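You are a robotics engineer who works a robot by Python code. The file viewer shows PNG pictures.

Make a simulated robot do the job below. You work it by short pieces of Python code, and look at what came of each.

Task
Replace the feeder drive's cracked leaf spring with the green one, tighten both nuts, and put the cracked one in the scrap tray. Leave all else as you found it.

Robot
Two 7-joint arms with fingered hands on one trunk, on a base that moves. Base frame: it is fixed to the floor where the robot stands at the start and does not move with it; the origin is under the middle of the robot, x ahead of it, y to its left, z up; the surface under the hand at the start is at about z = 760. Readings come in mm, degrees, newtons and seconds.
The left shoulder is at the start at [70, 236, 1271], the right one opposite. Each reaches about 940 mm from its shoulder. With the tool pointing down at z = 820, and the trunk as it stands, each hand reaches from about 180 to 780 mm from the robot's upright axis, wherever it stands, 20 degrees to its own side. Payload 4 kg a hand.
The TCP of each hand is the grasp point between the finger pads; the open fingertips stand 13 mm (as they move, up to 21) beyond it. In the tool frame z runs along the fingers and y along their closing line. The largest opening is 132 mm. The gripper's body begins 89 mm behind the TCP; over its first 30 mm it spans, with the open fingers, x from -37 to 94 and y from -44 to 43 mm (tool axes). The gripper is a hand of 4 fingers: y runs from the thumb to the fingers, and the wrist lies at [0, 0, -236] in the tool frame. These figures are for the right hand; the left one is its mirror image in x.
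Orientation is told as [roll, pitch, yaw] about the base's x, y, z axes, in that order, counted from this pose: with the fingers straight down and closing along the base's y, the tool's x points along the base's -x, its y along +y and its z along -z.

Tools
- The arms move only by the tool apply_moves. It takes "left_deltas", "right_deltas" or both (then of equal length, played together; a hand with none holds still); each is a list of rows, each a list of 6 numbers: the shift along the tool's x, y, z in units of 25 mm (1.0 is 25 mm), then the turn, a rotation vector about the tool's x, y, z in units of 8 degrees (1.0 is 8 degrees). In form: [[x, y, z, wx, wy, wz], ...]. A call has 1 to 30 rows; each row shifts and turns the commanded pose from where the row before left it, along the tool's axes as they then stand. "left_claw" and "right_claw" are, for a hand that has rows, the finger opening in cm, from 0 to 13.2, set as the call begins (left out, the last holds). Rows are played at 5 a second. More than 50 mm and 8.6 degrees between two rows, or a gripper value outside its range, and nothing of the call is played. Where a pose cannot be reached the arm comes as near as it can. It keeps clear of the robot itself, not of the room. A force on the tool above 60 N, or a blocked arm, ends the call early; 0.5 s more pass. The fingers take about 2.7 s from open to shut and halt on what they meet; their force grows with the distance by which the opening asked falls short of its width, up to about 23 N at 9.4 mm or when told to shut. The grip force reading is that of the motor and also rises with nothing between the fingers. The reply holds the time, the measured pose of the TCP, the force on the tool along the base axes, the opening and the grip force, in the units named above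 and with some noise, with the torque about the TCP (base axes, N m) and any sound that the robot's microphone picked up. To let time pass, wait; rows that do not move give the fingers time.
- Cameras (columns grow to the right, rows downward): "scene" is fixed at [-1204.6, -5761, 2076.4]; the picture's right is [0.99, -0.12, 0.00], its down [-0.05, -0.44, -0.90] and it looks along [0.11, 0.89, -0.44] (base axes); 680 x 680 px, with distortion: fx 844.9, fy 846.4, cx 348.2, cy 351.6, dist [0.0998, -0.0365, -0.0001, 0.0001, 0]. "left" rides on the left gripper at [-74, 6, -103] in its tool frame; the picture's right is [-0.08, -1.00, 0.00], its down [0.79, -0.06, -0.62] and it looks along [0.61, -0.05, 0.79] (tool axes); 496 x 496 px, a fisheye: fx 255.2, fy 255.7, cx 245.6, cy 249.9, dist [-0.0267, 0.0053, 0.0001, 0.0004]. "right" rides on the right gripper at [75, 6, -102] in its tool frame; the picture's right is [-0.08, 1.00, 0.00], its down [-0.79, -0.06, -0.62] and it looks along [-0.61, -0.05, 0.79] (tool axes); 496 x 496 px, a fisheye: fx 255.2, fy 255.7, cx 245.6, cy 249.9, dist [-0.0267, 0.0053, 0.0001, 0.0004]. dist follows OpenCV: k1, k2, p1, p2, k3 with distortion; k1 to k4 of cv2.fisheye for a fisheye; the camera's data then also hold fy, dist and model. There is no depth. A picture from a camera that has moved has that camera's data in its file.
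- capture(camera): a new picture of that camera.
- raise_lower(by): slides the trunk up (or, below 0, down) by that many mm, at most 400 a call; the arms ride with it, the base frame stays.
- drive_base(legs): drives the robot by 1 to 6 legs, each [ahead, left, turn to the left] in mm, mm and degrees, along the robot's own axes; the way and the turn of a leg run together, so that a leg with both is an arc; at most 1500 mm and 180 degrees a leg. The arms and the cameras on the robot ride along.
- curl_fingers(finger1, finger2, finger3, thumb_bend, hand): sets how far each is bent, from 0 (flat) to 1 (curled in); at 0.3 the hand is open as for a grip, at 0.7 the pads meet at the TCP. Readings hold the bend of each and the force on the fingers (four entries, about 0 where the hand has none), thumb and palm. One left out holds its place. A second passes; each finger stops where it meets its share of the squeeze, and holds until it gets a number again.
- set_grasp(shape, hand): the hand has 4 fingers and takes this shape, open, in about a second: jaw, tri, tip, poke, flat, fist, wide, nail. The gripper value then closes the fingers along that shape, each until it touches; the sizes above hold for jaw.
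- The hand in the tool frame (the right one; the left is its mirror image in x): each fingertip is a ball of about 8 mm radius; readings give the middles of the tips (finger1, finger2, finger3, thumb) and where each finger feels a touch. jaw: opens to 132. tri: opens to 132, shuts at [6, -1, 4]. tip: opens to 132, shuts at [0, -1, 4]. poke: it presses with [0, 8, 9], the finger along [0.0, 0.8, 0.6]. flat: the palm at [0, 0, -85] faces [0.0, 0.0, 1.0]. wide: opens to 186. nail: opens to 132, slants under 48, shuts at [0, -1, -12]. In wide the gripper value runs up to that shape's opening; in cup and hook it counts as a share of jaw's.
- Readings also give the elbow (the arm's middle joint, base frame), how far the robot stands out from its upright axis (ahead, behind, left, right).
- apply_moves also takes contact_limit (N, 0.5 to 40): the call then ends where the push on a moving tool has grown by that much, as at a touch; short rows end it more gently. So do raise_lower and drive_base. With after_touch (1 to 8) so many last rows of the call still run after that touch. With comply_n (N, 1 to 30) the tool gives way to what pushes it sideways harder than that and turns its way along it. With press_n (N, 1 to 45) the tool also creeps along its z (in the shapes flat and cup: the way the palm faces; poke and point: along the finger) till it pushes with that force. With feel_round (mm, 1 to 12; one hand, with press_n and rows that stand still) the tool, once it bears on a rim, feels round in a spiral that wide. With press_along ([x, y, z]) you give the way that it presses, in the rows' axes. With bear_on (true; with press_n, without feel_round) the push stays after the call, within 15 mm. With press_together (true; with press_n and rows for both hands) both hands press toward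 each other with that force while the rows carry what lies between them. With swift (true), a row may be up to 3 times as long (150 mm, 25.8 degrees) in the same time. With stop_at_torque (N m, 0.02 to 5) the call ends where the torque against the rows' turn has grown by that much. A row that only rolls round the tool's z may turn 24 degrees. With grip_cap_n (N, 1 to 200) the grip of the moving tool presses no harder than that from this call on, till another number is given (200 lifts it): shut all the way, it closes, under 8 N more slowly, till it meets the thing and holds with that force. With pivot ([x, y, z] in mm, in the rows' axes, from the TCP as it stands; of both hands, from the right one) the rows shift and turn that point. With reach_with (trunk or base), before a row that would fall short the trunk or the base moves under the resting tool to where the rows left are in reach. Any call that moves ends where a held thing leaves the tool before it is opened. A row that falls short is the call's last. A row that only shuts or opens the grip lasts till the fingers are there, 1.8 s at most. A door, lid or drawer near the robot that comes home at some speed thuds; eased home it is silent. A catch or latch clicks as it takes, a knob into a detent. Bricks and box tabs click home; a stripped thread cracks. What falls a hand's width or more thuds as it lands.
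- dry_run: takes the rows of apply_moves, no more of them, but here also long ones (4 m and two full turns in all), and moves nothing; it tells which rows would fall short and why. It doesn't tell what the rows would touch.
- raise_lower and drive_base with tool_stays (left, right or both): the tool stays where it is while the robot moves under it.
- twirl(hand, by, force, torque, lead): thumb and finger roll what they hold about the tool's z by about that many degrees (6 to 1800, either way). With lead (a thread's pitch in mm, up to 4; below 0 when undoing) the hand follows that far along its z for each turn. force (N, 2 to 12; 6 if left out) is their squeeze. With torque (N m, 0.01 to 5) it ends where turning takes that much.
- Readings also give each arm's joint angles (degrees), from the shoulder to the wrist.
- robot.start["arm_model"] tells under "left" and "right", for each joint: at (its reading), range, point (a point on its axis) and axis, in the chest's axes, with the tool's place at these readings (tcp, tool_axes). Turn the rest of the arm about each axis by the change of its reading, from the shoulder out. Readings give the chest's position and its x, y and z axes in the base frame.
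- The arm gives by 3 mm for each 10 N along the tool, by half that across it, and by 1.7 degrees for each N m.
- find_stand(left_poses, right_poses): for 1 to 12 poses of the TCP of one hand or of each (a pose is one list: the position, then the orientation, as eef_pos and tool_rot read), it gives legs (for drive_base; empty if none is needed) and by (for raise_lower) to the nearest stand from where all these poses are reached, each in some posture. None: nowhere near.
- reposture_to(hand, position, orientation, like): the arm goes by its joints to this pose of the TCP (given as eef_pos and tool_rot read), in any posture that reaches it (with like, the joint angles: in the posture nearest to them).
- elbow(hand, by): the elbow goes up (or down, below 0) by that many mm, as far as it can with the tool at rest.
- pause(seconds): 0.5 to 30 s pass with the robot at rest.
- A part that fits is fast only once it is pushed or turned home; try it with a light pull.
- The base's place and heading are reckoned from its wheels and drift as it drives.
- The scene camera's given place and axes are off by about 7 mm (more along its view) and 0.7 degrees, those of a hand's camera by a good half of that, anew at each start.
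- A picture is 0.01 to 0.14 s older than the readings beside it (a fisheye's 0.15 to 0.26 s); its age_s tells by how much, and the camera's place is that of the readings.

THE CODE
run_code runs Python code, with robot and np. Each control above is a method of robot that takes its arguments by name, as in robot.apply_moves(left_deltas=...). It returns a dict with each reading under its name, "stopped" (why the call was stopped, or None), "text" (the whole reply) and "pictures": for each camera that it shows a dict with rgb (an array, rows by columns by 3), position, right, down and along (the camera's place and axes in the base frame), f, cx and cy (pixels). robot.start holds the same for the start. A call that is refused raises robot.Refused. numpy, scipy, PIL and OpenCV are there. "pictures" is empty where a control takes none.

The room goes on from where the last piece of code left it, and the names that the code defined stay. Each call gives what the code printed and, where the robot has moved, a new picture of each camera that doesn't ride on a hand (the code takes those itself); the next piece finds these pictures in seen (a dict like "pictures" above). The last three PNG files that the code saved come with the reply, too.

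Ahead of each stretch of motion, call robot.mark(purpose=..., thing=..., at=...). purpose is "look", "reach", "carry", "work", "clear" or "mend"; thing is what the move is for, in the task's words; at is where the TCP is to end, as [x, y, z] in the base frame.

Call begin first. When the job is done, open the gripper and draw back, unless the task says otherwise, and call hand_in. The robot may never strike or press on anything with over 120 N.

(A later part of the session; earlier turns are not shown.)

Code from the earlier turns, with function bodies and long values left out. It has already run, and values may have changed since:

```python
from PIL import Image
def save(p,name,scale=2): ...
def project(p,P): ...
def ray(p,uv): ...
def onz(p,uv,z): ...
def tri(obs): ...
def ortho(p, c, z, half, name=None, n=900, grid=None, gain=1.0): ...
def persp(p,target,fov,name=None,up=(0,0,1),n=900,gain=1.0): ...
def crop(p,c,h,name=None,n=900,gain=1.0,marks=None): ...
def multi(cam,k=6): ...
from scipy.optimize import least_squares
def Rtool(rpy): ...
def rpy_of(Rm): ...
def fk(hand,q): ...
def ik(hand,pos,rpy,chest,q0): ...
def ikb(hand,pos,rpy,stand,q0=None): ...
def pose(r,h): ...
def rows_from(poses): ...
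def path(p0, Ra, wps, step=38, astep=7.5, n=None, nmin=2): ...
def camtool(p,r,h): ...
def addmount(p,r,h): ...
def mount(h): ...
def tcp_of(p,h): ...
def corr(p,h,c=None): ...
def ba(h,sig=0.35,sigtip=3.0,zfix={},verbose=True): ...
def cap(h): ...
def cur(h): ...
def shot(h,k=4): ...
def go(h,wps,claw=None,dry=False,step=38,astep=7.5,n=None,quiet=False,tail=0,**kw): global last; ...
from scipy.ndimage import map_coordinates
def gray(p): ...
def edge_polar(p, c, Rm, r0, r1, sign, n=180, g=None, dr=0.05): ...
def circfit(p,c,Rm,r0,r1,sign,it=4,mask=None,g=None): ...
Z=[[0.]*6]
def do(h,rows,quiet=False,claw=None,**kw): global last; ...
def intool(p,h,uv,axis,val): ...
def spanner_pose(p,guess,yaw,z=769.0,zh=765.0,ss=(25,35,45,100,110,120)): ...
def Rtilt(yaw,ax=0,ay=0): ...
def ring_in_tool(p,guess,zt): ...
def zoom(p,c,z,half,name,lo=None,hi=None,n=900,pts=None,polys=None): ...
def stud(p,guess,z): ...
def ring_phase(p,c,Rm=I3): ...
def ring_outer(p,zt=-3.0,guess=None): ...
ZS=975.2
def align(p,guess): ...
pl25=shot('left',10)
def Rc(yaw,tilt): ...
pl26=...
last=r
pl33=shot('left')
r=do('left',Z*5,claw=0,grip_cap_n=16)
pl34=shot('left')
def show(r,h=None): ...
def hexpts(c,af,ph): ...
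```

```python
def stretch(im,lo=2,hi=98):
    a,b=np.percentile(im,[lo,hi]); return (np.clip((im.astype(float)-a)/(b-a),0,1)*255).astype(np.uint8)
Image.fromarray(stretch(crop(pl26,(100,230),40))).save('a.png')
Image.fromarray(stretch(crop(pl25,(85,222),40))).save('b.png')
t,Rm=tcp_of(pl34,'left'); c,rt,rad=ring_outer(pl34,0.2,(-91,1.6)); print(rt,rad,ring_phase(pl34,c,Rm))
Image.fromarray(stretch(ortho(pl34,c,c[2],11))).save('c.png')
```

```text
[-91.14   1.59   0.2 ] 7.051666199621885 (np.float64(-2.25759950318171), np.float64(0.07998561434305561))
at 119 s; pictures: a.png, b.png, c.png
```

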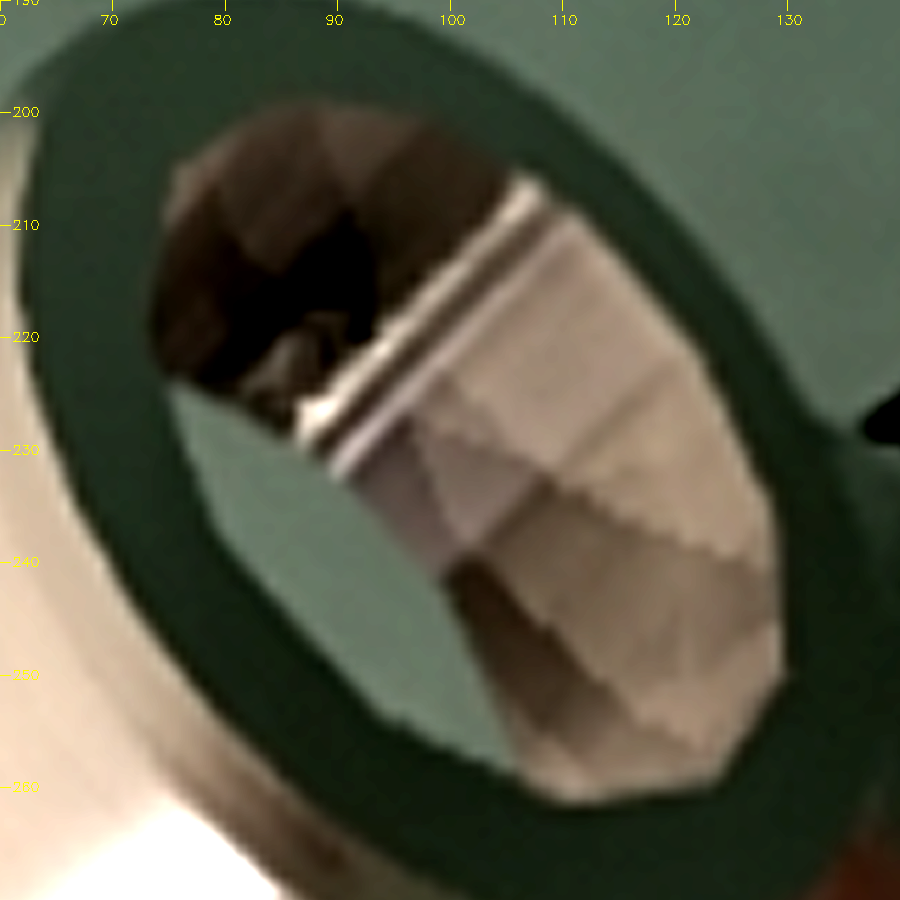

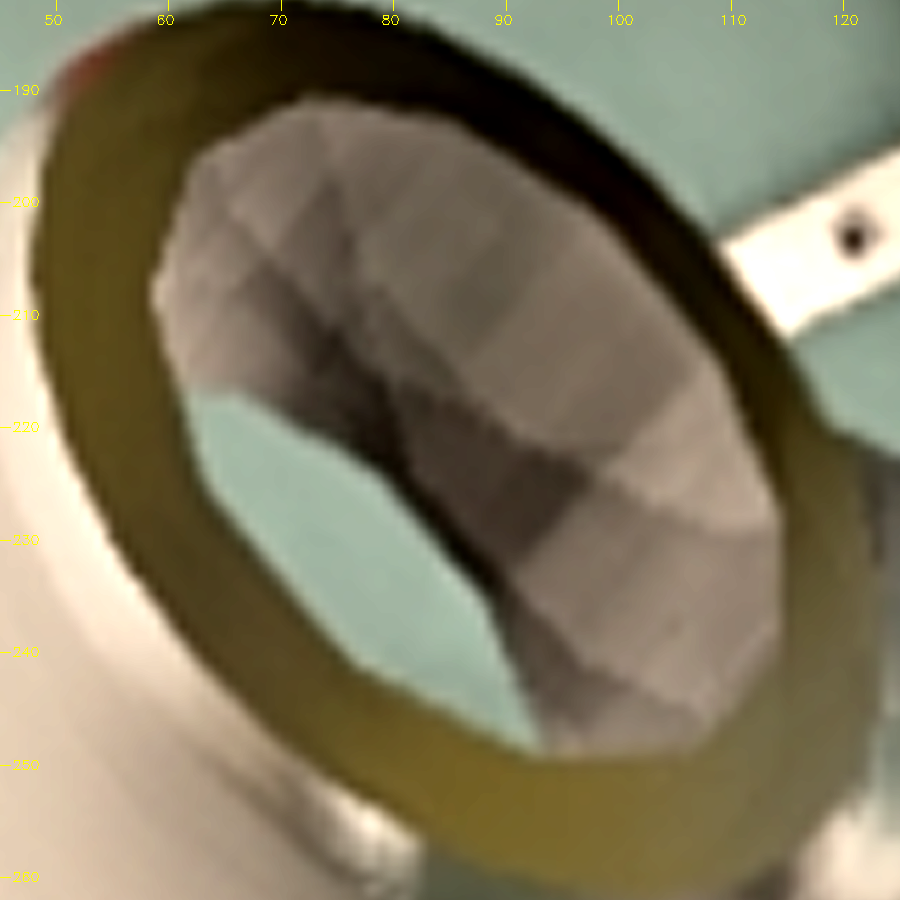

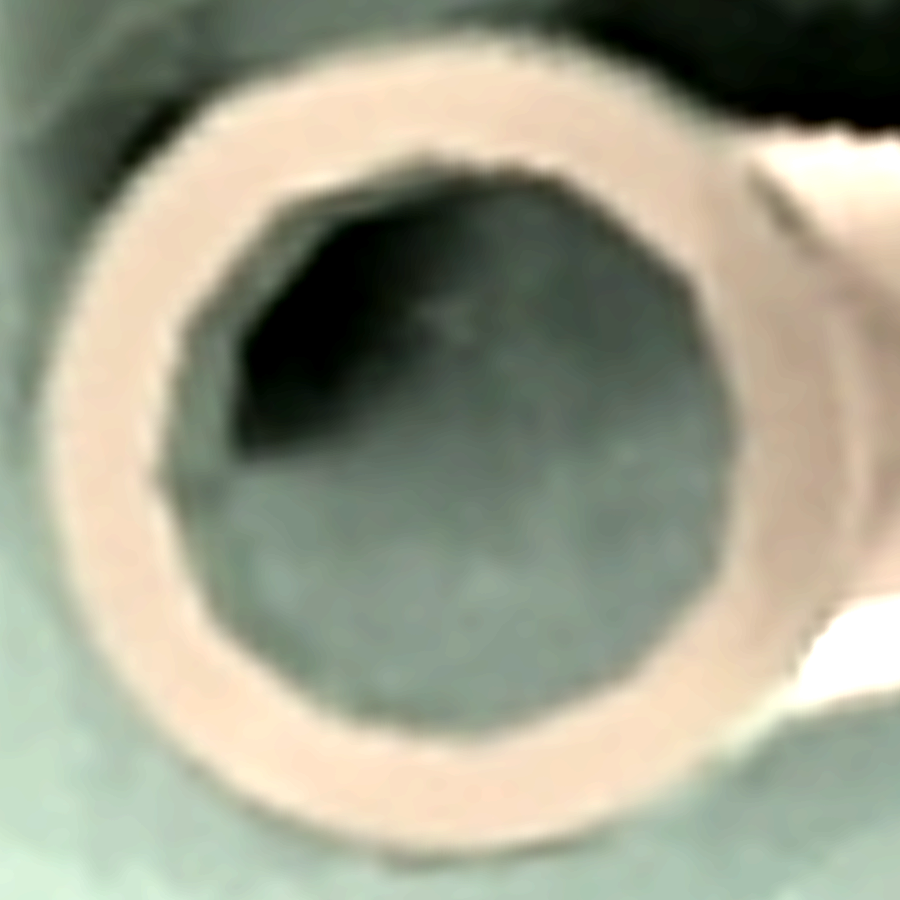

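```python
robot.mark(purpose='mend',thing='spanner',at=[479,9,783])
t,Rm=cur('left'); u=-(Rm@np.array([-1.,0,0])); u[2]=0
r=go('left',[(t+[0,0,9]+3*u,Rm),(t+[0,0,10]+25*u,Rm),(t+[0,0,3.5]+28.5*u,Rm)],step=9,contact_limit=3)
pl35=shot('left'); save(pl35,'l0.png')
r=do('left',Z*2,claw=2.8)
pl36=shot('left'); save(pl36,'l.png'); ortho(pl36,(480,25),772,95,'b.png',grid=10,gain=1.2)
```

```text
t 121.4 stopped None
left [478.7, 9.4, 784.7] [0.3, 0.0, 94.1] F [-0.5, -0.1, -0.8] M [-0.04, 0.01, 0.02] gap 9.1 grip 15.4 jaw
   ff [5.6, 4.5, 6.3, 0.1, 15.8, 0.0] tips [[-22.8, 12.5, 5.7], [0.2, 13.4, 4.7], [22.2, 13.7, 5.7], [0.4, -13.1, 3.9]] touch [[-22.3, 8.1, 5.5], [-0.5, 7.2, 5.2], [22.7, 7.5, 6.0], [-0.1, -5.8, 3.0]]
   cur [478.85   8.65 785.  ] [ 0.34 -0.12 94.02]
t 123.3 stopped None
left [477.9, 10.4, 783.2] [0.4, -0.1, 94.0] F [-0.3, 2.0, 1.0] M [0.01, 0.03, -0.03] gap 28.3 grip 0.2 jaw
   ff [0.0, 0.0, 0.9, 0.0, 0.1, 0.0] tips [[-22.8, 21.5, 6.1], [0.0, 21.1, 4.5], [22.5, 23.8, 5.1], [-0.7, -24.1, 4.4]] touch [None, None, [19.2, 22.6, 13.6], None]
   cur [478.8   10.62 784.45] [ 0.28 -0.15 93.92]
at 123 s; pictures: scene, l0.png, l.png, b.png
```

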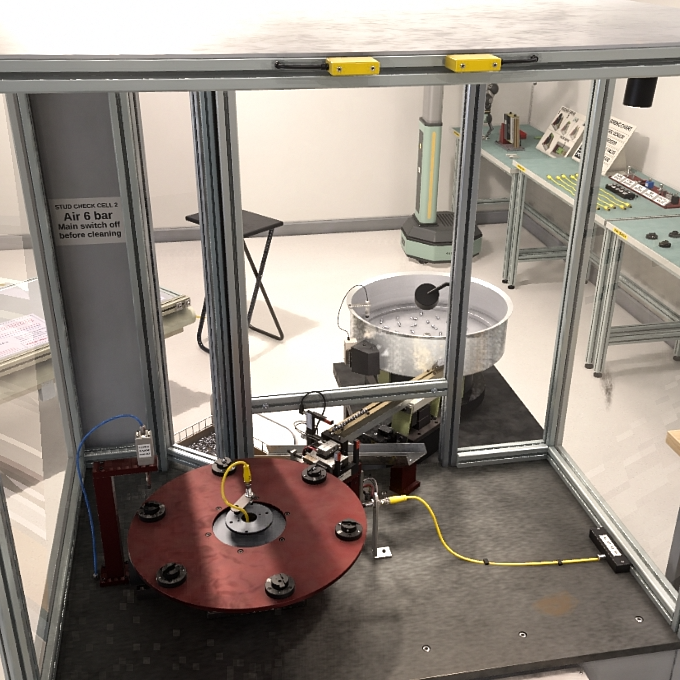

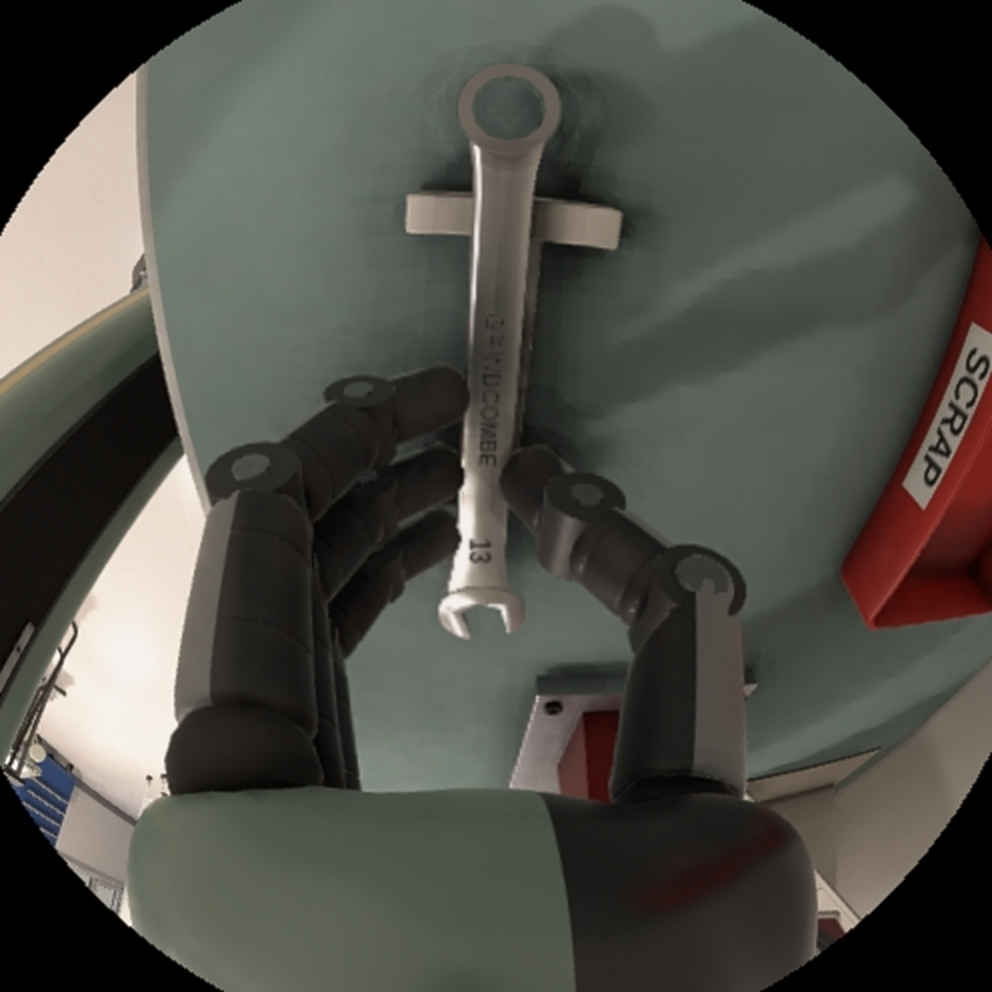

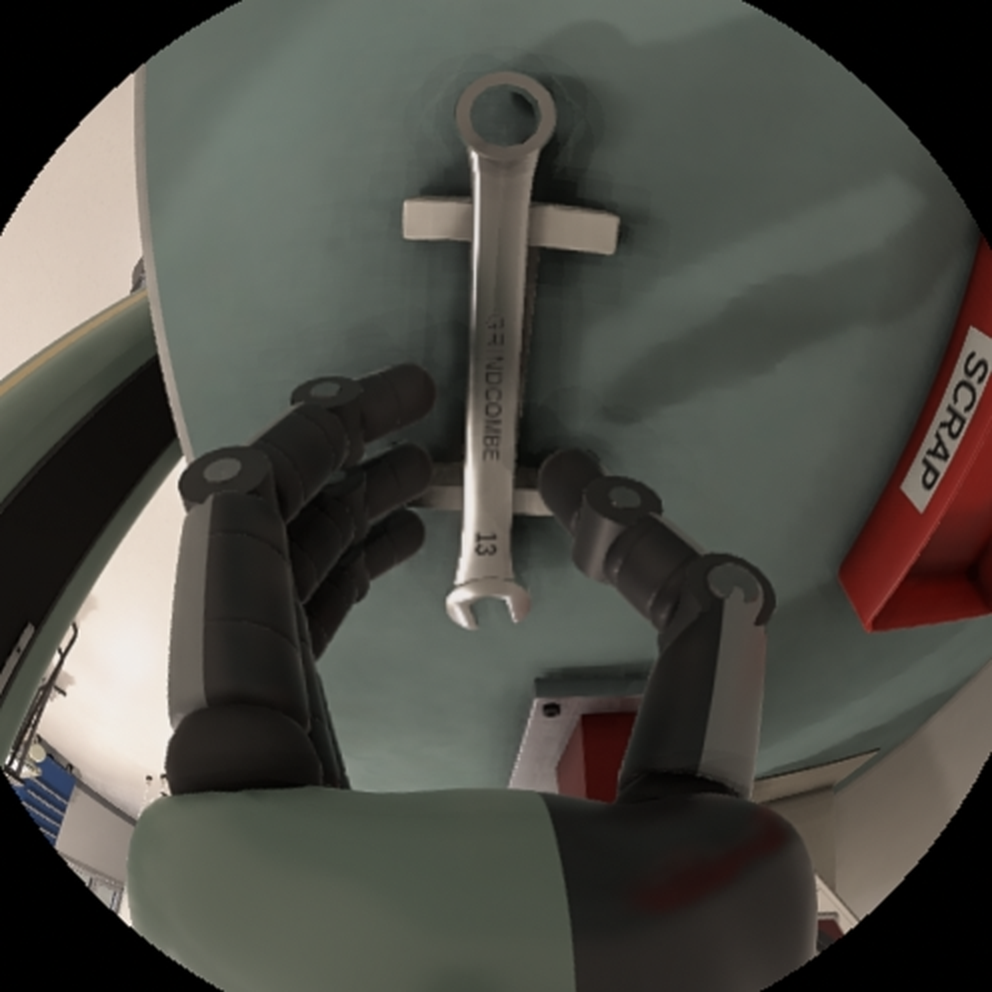

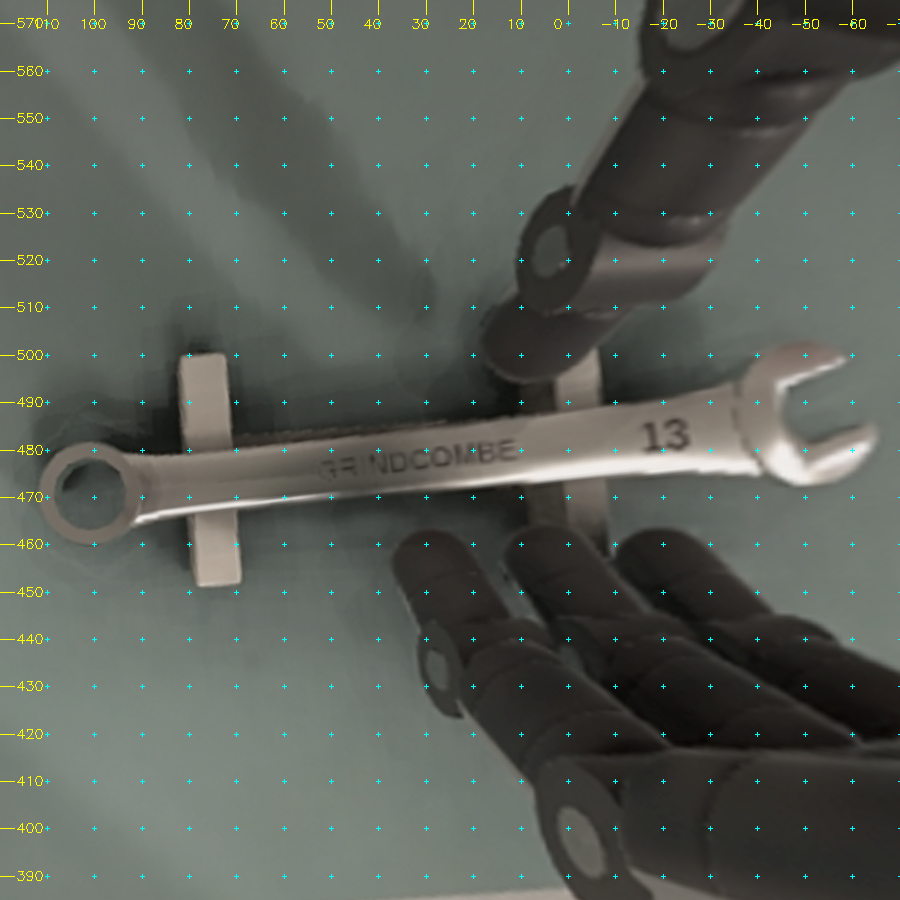

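```python
ring,yaw,rad,o=spanner_pose(pl36,(470.7,100.3),95.5,z=780.3,zh=776.5,ss=(20,35,50,65,80,100)); print(ring,yaw,rad)
hd=np.array([np.cos(np.radians(yaw)),np.sin(np.radians(yaw))]); G=ring[:2]-hd*(ring[1]-36.5)/hd[1]; print(G)
robot.mark(purpose='reach',thing='spanner',at=[G[0],G[1],780])
t,Rm=cur('left'); Ra=Rtool((0,0,110)); Rb=Rtool((0,0,yaw+180-10))
rows=path(t,Rm,[(t+[0,3,13],Rtool((0,0,98))),((G[0],G[1],800),Ra)],step=14)
n=7; rows+=[[0,0,0,0,0,-(yaw+170-110)/n/8]]*n
rows+=path((G[0],G[1],800),Rb,[((G[0],G[1],793),Rtool((0,0,yaw+180)))],n=2)
d=robot.dry_run(left_deltas=rows); print(len(rows),d['text'])
if 'every row is in reach' in d['text']:
    r=do('left',rows); print(r['left_joint angles'])
    pl37=shot('left'); save(pl37,'l.png'); ortho(pl37,(480,15),772,95,'b.png',grid=10,gain=1.2)
```

```text
[470.56 100.08 780.3 ] 95.98064792813739 7.040094584992607
[477.22  36.5 ]
14 every row is in reach
left fingertips at the last pose, as now bent (base frame): [[501.0, 16.0, 787.0], [499.0, 38.0, 788.0], [499.0, 61.0, 788.0], [453.0, 33.0, 789.0]]
t 126.5 stopped None
left [478.2, 35.7, 793.8] [0.5, 0.0, -83.7] F [0.1, -0.2, 0.5] M [-0.01, 0.02, 0.01] gap 27.9 grip 0.0 jaw
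   ff [0.0, 0.0, 0.1, 0.0, 0.1, 0.0] tips [[-22.8, 21.5, 6.1], [0.0, 21.1, 4.5], [23.0, 21.8, 4.8], [-0.7, -24.1, 4.4]] touch None
   cur [477.07  35.86 794.1 ] [  0.52  -0.07 -83.67]
[44.3, 50.8, -90.6, 114.5, -64.3, -40.6, 150.2]
at 127 s; pictures: scene, l.png, b.png
```

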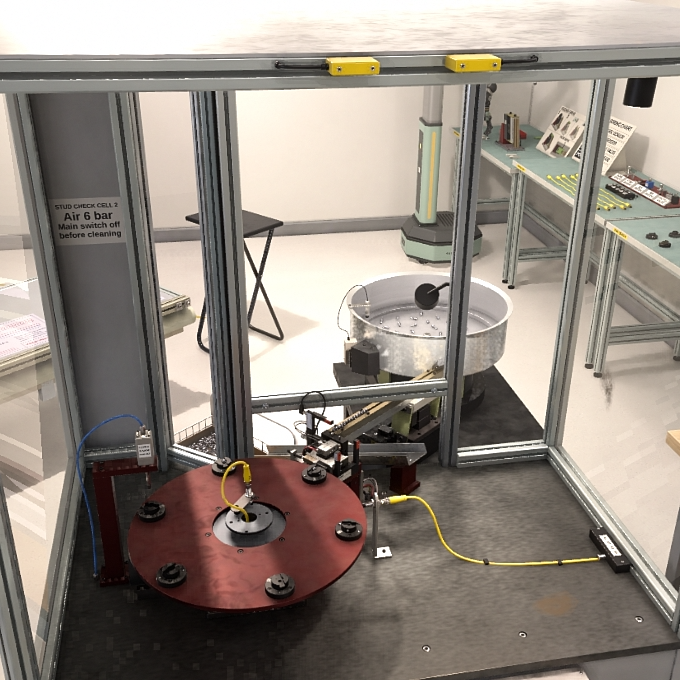

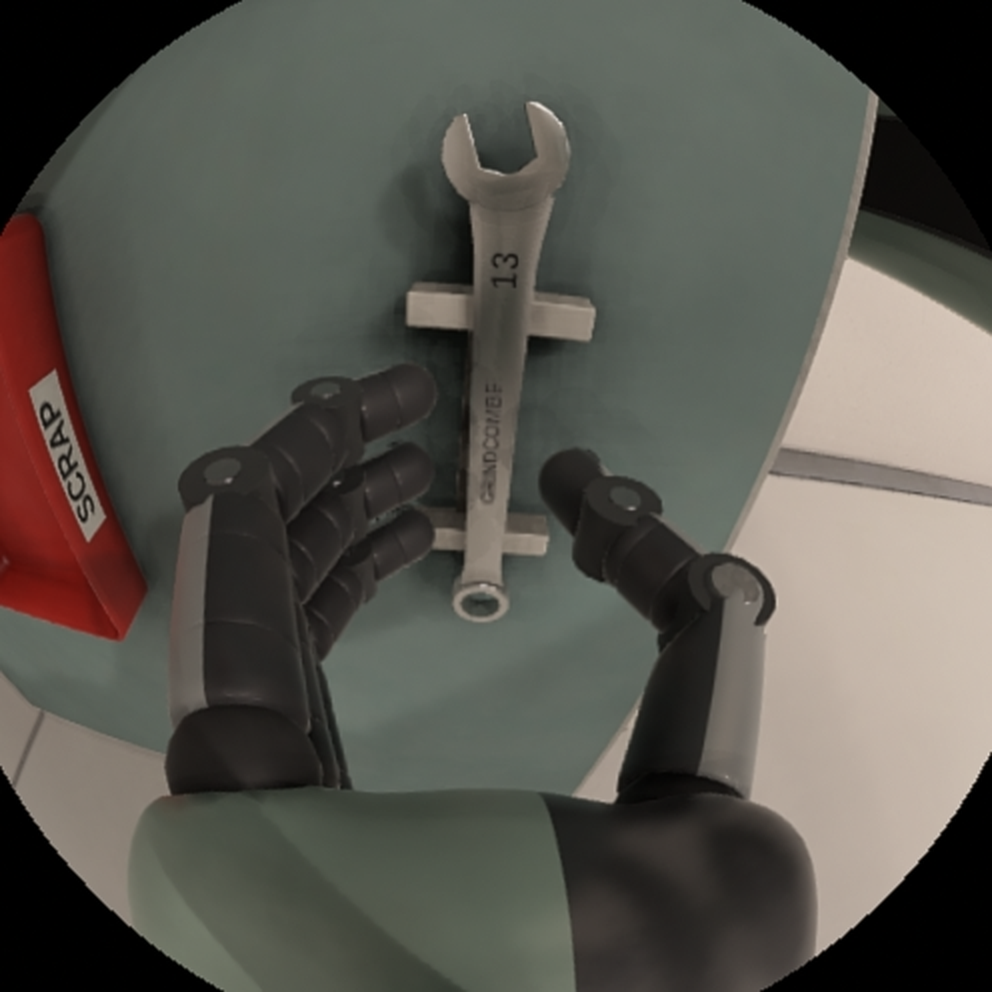

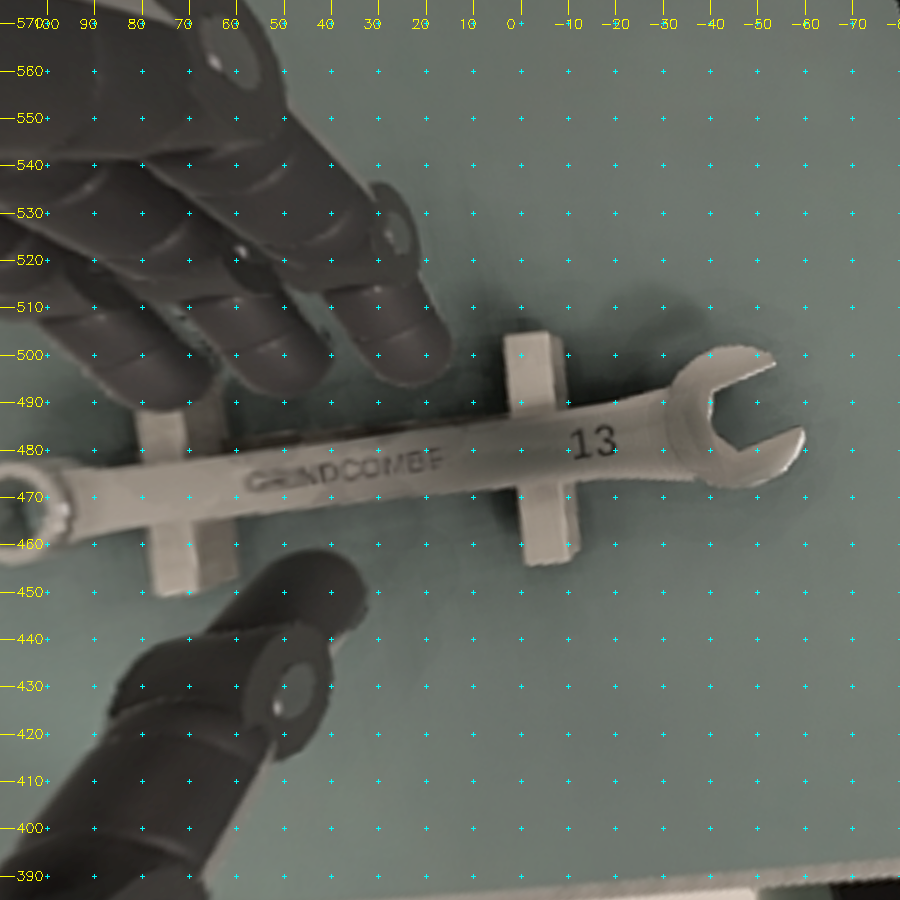

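```python
r=go('left',[((476.3,36.2,780.0),Rtilt(276.0)),],step=5,contact_limit=3)
pl38=shot('left')
if not r['stopped'] and abs(0.5*(cur('left')[0][2]+r['left_eef_pos'][2])-780.1)<0.9:
    r=do('left',Z*5,claw=0,grip_cap_n=18)
pl39=shot('left',8); save(pl39,'l.png'); zoom(pl39,(486,-45),778.5,20,'a.png',lo=40,hi=190)
```

```text
t 128.1 stopped None
left [476.2, 35.4, 778.3] [-0.1, 0.0, -84.3] F [0.1, 0.2, 0.2] M [-0.01, 0.01, -0.02] gap 27.9 grip 0.1 jaw
   ff [0.0, 0.0, 0.1, 0.0, 0.1, 0.0] tips [[-22.8, 21.5, 6.1], [0.0, 21.1, 4.5], [23.0, 21.8, 4.8], [-0.7, -24.1, 4.4]] touch None
   cur [476.39  35.17 779.08] [ -0.19   0.1  -84.3 ]
at 128 s; pictures: scene, l.png, a.png
```

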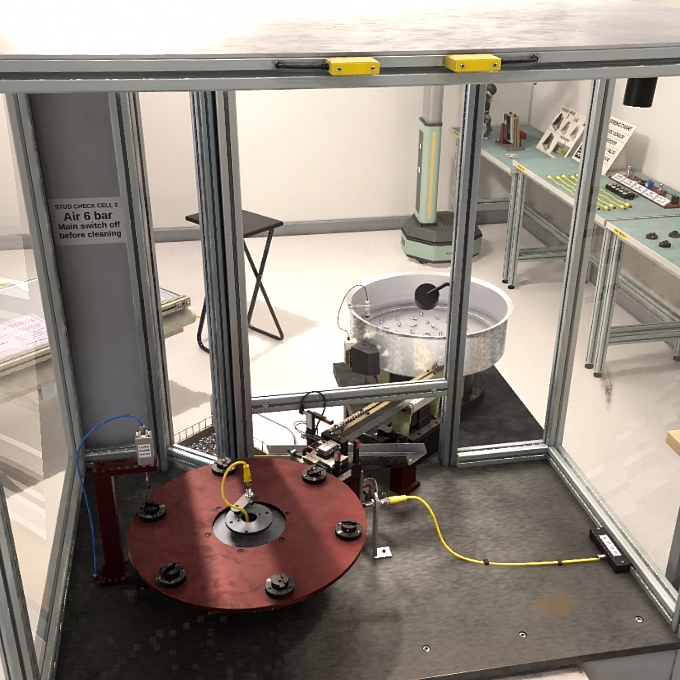

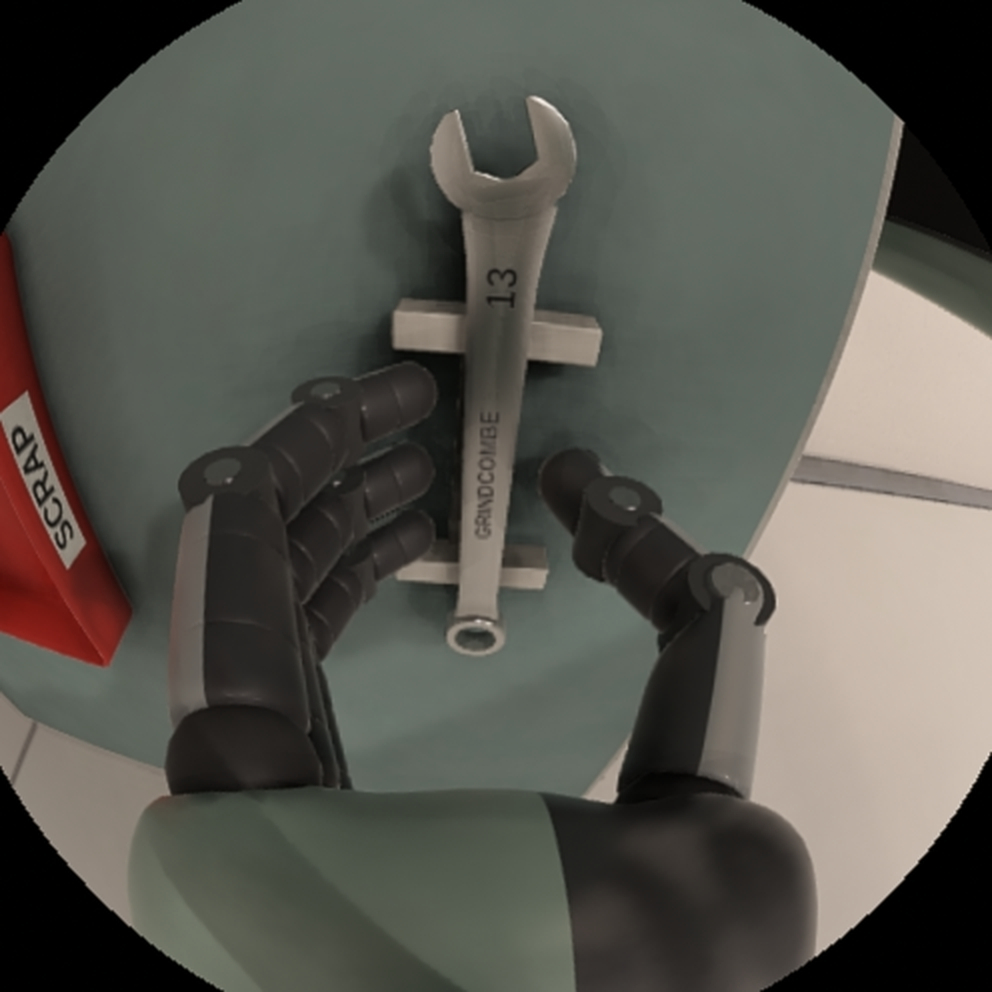

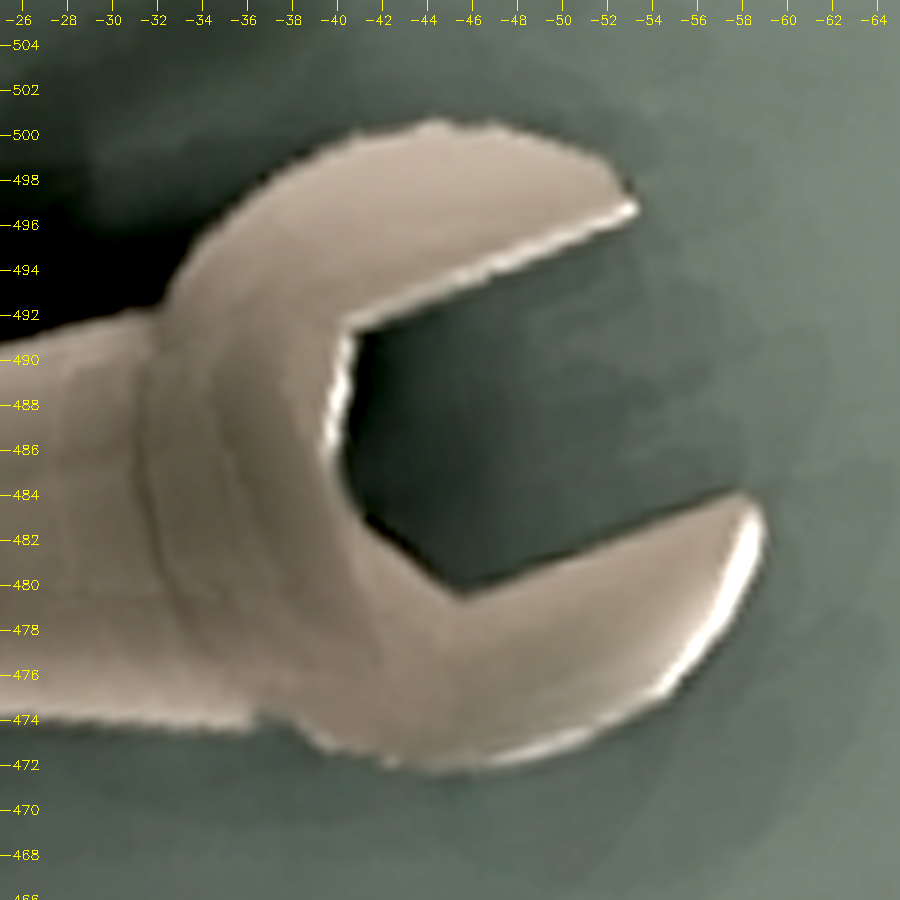

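```python
r=do('left',[[0,0,-0.05,0,0,0]]+Z*4,claw=0,grip_cap_n=18)
pl40=shot('left',8); save(pl40,'l.png'); crop(pl40,(245,220),60,'a.png',gain=1.8)
```

```text
t 129.6 stopped None
left [477.2, 35.2, 779.2] [-0.1, 0.0, -84.3] F [-0.1, 0.2, -0.6] M [0.0, -0.01, -0.01] gap 10.2 grip 18.3 jaw
   ff [5.8, 4.3, 5.1, 0.0, 15.5, 0.0] tips [[-22.8, 11.3, 4.8], [-0.7, 11.2, 4.8], [23.1, 12.6, 3.9], [0.3, -14.3, 2.7]] touch [[-22.0, 5.4, 4.7], [-0.7, 5.9, 4.8], [22.6, 6.7, 4.0], [-0.4, -6.6, 3.0]]
   cur [477.18  35.26 779.31] [ -0.03   0.01 -84.31]
at 130 s; pictures: scene, l.png, a.png
```

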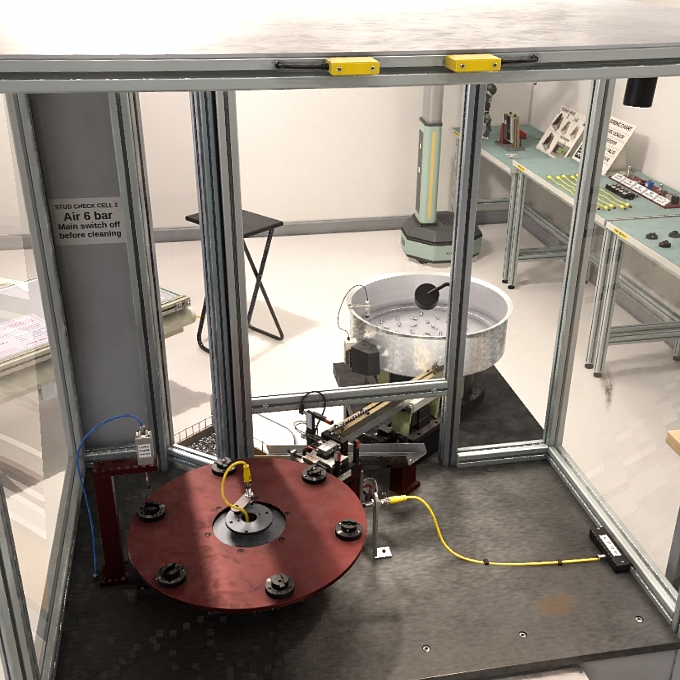

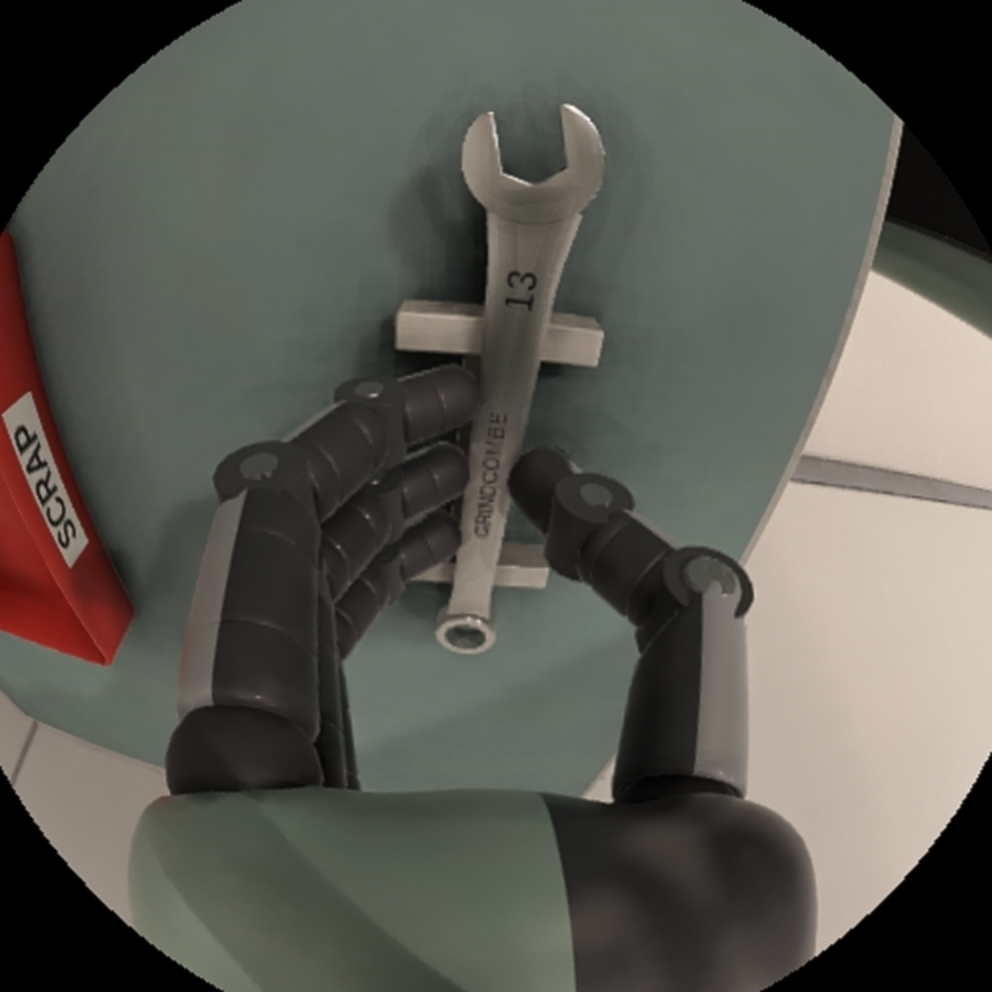

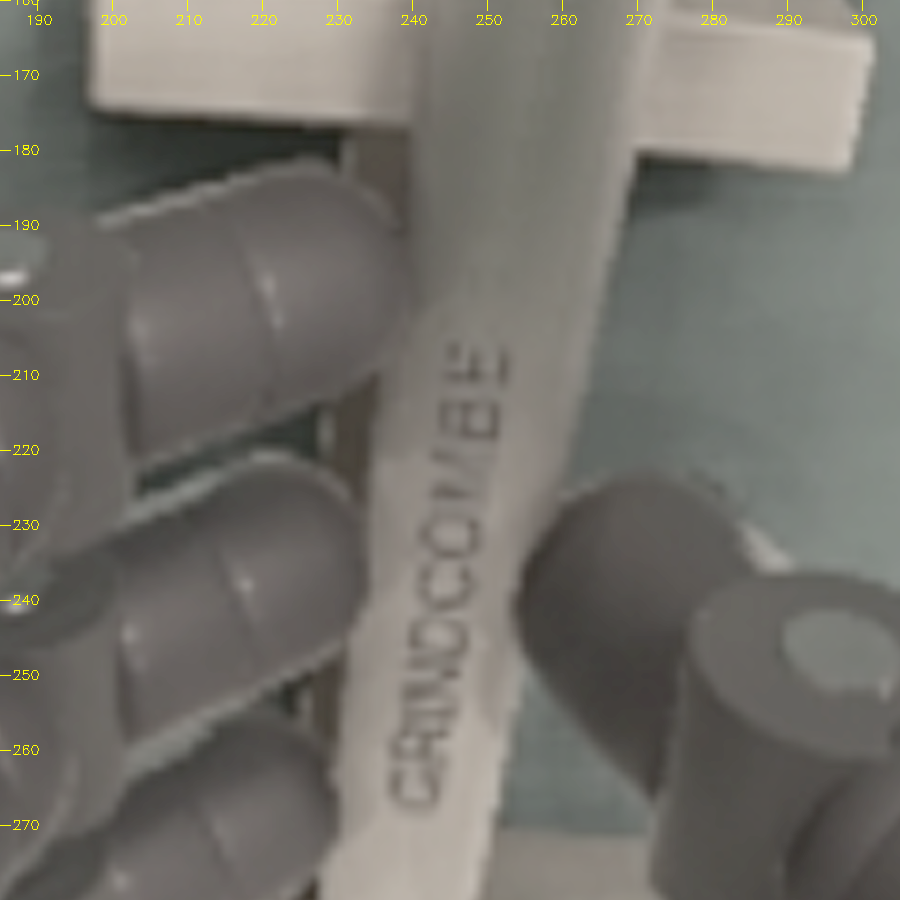

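```python
ZJ=1.3
def jaw_in_tool(p,J0,a0,zj=None,verbose=False):
    zj=ZJ if zj is None else zj
    t,Rm=tcp_of(p,'left'); g=p['rgb'][...,2].astype(float); J=np.array(J0[:2],float); a=a0
    def prof(o,dv,L=2.5):
        tt=np.arange(-L,L,0.04); P=np.c_[o[None]+tt[:,None]*dv[None],np.full(len(tt),zj)]
        uv=project(p,t+P@Rm.T); v=map_coordinates(g,[uv[:,1],uv[:,0]],order=3); d=np.gradient(v); return tt[d.argmax()],d.max()/0.04
    for it in range(4):
        f=np.array([-np.cos(np.radians(a)),np.sin(np.radians(a))]); n=np.array([np.sin(np.radians(a)),np.cos(np.radians(a))])
        ss=np.arange(-2.5,8,0.5); L=2.5 if it<2 else 1.2
        e1=np.array([prof(J+s*f+6.6*n,n,L)[0] for s in ss]); e2=np.array([prof(J+s*f-6.6*n,-n,L)[0] for s in ss])
        mid=(e1-e2)/2; s_=least_squares(lambda x:x[0]+x[1]*ss-mid,[0,0],loss='soft_l1',f_scale=0.1).x; w=13.2+np.median(e1+e2)
        er=[]
        for sg in (1,-1):
            nn=-f*np.cos(np.radians(30))+sg*n*np.sin(np.radians(30)); tg=sg*n*np.cos(np.radians(30))+f*np.sin(np.radians(30))
            er+=[prof(J+6.6*nn+k*tg,nn,L)[0] for k in (-1,0,1,2)]
        J=J+s_[0]*n-f*np.median(er)/0.866; a+=np.degrees(s_[1])
    if verbose: print('jaw in tool',J,'angle',round(a,2),'width',round(w,2))
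    return np.r_[J,zj],a,w
print(jaw_in_tool(pl39,(-82.3,2),16.3))
JT,JA,JW=jaw_in_tool(pl40,(-82,-3.5),11.5,verbose=True)
def pose_for(N,head,back,z,JT_=None,JA_=None):
    JT_=JT if JT_ is None else JT_; JA_=JA if JA_ is None else JA_
    yaw=head-JA_; Rm=Rtool((0,0,yaw)); f=np.array([np.cos(np.radians(head)),np.sin(np.radians(head))])
    tp=np.array(N[:2])-back*f-(Rm@JT_)[:2]
    return np.r_[tp,z],Rm
N1=np.array([582.6,-196.7]); N2=np.array([588.2,-276.5]); ZT=976.3
P1,R1=pose_for(N1,189,19,992); print(P1,rpy_of(R1))
t,Rm=cur('left')
wps=[(t+[2,0,45],Rtool((0,0,274))),((555,0,955),(0,0,240)),((655,-110,1003),(0,0,200)),(P1,R1)]
d=go('left',wps,dry=True)
for N,h0,h1 in ((N1,189,235),(N2,189,235),(N2,150,190)):
    for hh in (h0,h1):
        P,Rr=pose_for(N,hh,0,ZT); print(hh,P,ikb('left',P,rpy_of(Rr),(173,-187,0.4,1376),q0=[90,0,-100,90,-80,0,120])[:2])
```

```text
(array([-82.51,   2.1 ,   1.3 ]), np.float64(16.19412188940446), np.float64(13.120000000000001))
jaw in tool [-82.15  -3.9 ] angle 11.71 width 13.04
[ 683.24 -201.52  992.  ] [  0.     0.   177.29]
17 rows every row is in reach
left fingertips at the last pose, as now bent (base frame): [[660.0, -210.0, 988.0], [683.0, -212.0, 988.0], [706.0, -214.0, 988.0], [684.0, -186.0, 990.0]]
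189 [ 664.48 -204.49  976.3 ] (array([  91.59,    5.09, -108.48,   87.76,  -71.83,    2.46,   79.67]), np.float64(0.0053046755231673124))
235 [ 645.08 -143.22  976.3 ] (array([  87.16,   16.78, -102.27,   98.51,  -77.54,   -4.44,  124.41]), np.float64(0.002981538397478895))
189 [ 670.08 -284.29  976.3 ] (array([  91.75,   -8.74, -110.17,   73.14,  -70.95,    7.65,   79.7 ]), np.float64(0.008707198886032521))
235 [ 650.68 -223.02  976.3 ] (array([  86.63,    3.82, -101.66,   86.73,  -78.04,   -2.51,  125.86]), np.float64(0.0007146817330192986))
150 [ 646.93 -334.08  976.3 ] (array([  97.  ,  -18.46, -118.34,   70.68,  -62.93,   16.22,   49.22]), np.float64(0.014161465361855367))
190 [ 670.2  -282.86  976.3 ] (array([  91.63,   -8.45, -109.95,   73.34,  -71.13,    7.4 ,   80.59]), np.float64(0.008512986187771316))
at 130 s; pictures: scene
```

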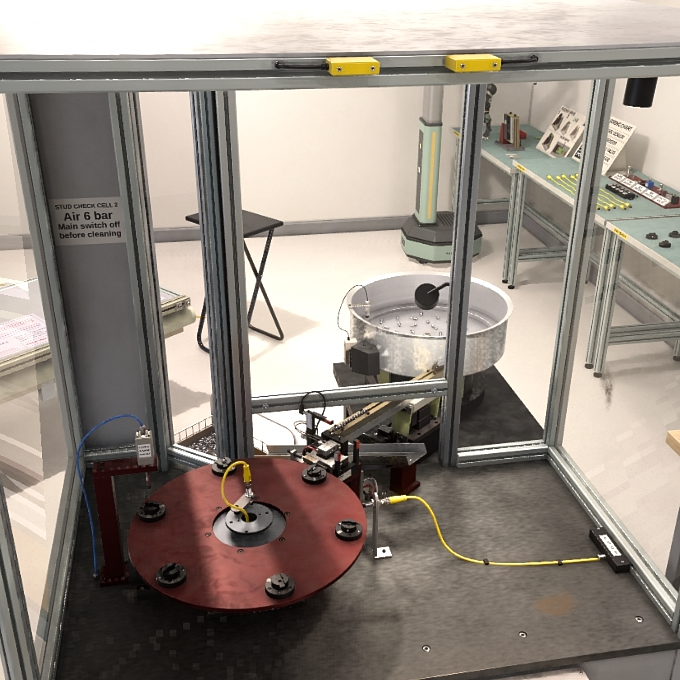

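```python
robot.mark(purpose='carry',thing='spanner',at=list(P1))
r=go('left',wps,step=34)
pl41=shot('left',8); save(pl41,'l.png')
JT,JA,JW=jaw_in_tool(pl41,JT,JA,verbose=True)
print(stud(pl41,N1,ZS))
zoom(pl41,N1,976.5,14,'a.png',lo=5,hi=120,polys=[hexpts(stud(pl41,N1,ZS)[0],13,9)])
```

```text
t 133.5 stopped None
left [682.9, -198.8, 991.1] [0.2, -0.1, 177.5] F [0.4, 0.7, 0.0] M [0.01, -0.01, -0.06] gap 10.2 grip 17.9 jaw
   ff [6.3, 4.6, 5.2, 0.0, 16.0, 0.0] tips [[-22.8, 11.3, 4.8], [-0.7, 11.2, 4.8], [23.1, 12.6, 3.9], [0.3, -14.3, 2.7]] touch [[-22.9, 4.4, 4.9], [0.4, 5.6, 4.2], [22.8, 6.6, 4.5], [-0.5, -7.3, 2.5]]
   cur [ 683.79 -198.08  991.88] [  0.14  -0.16 177.55]
jaw in tool [-82.23  -2.78] angle 11.46 width 12.68
(array([ 583.5 , -196.45,  975.2 ]), np.float64(3.706113398973172))
at 133 s; pictures: scene, l.png, a.png
```

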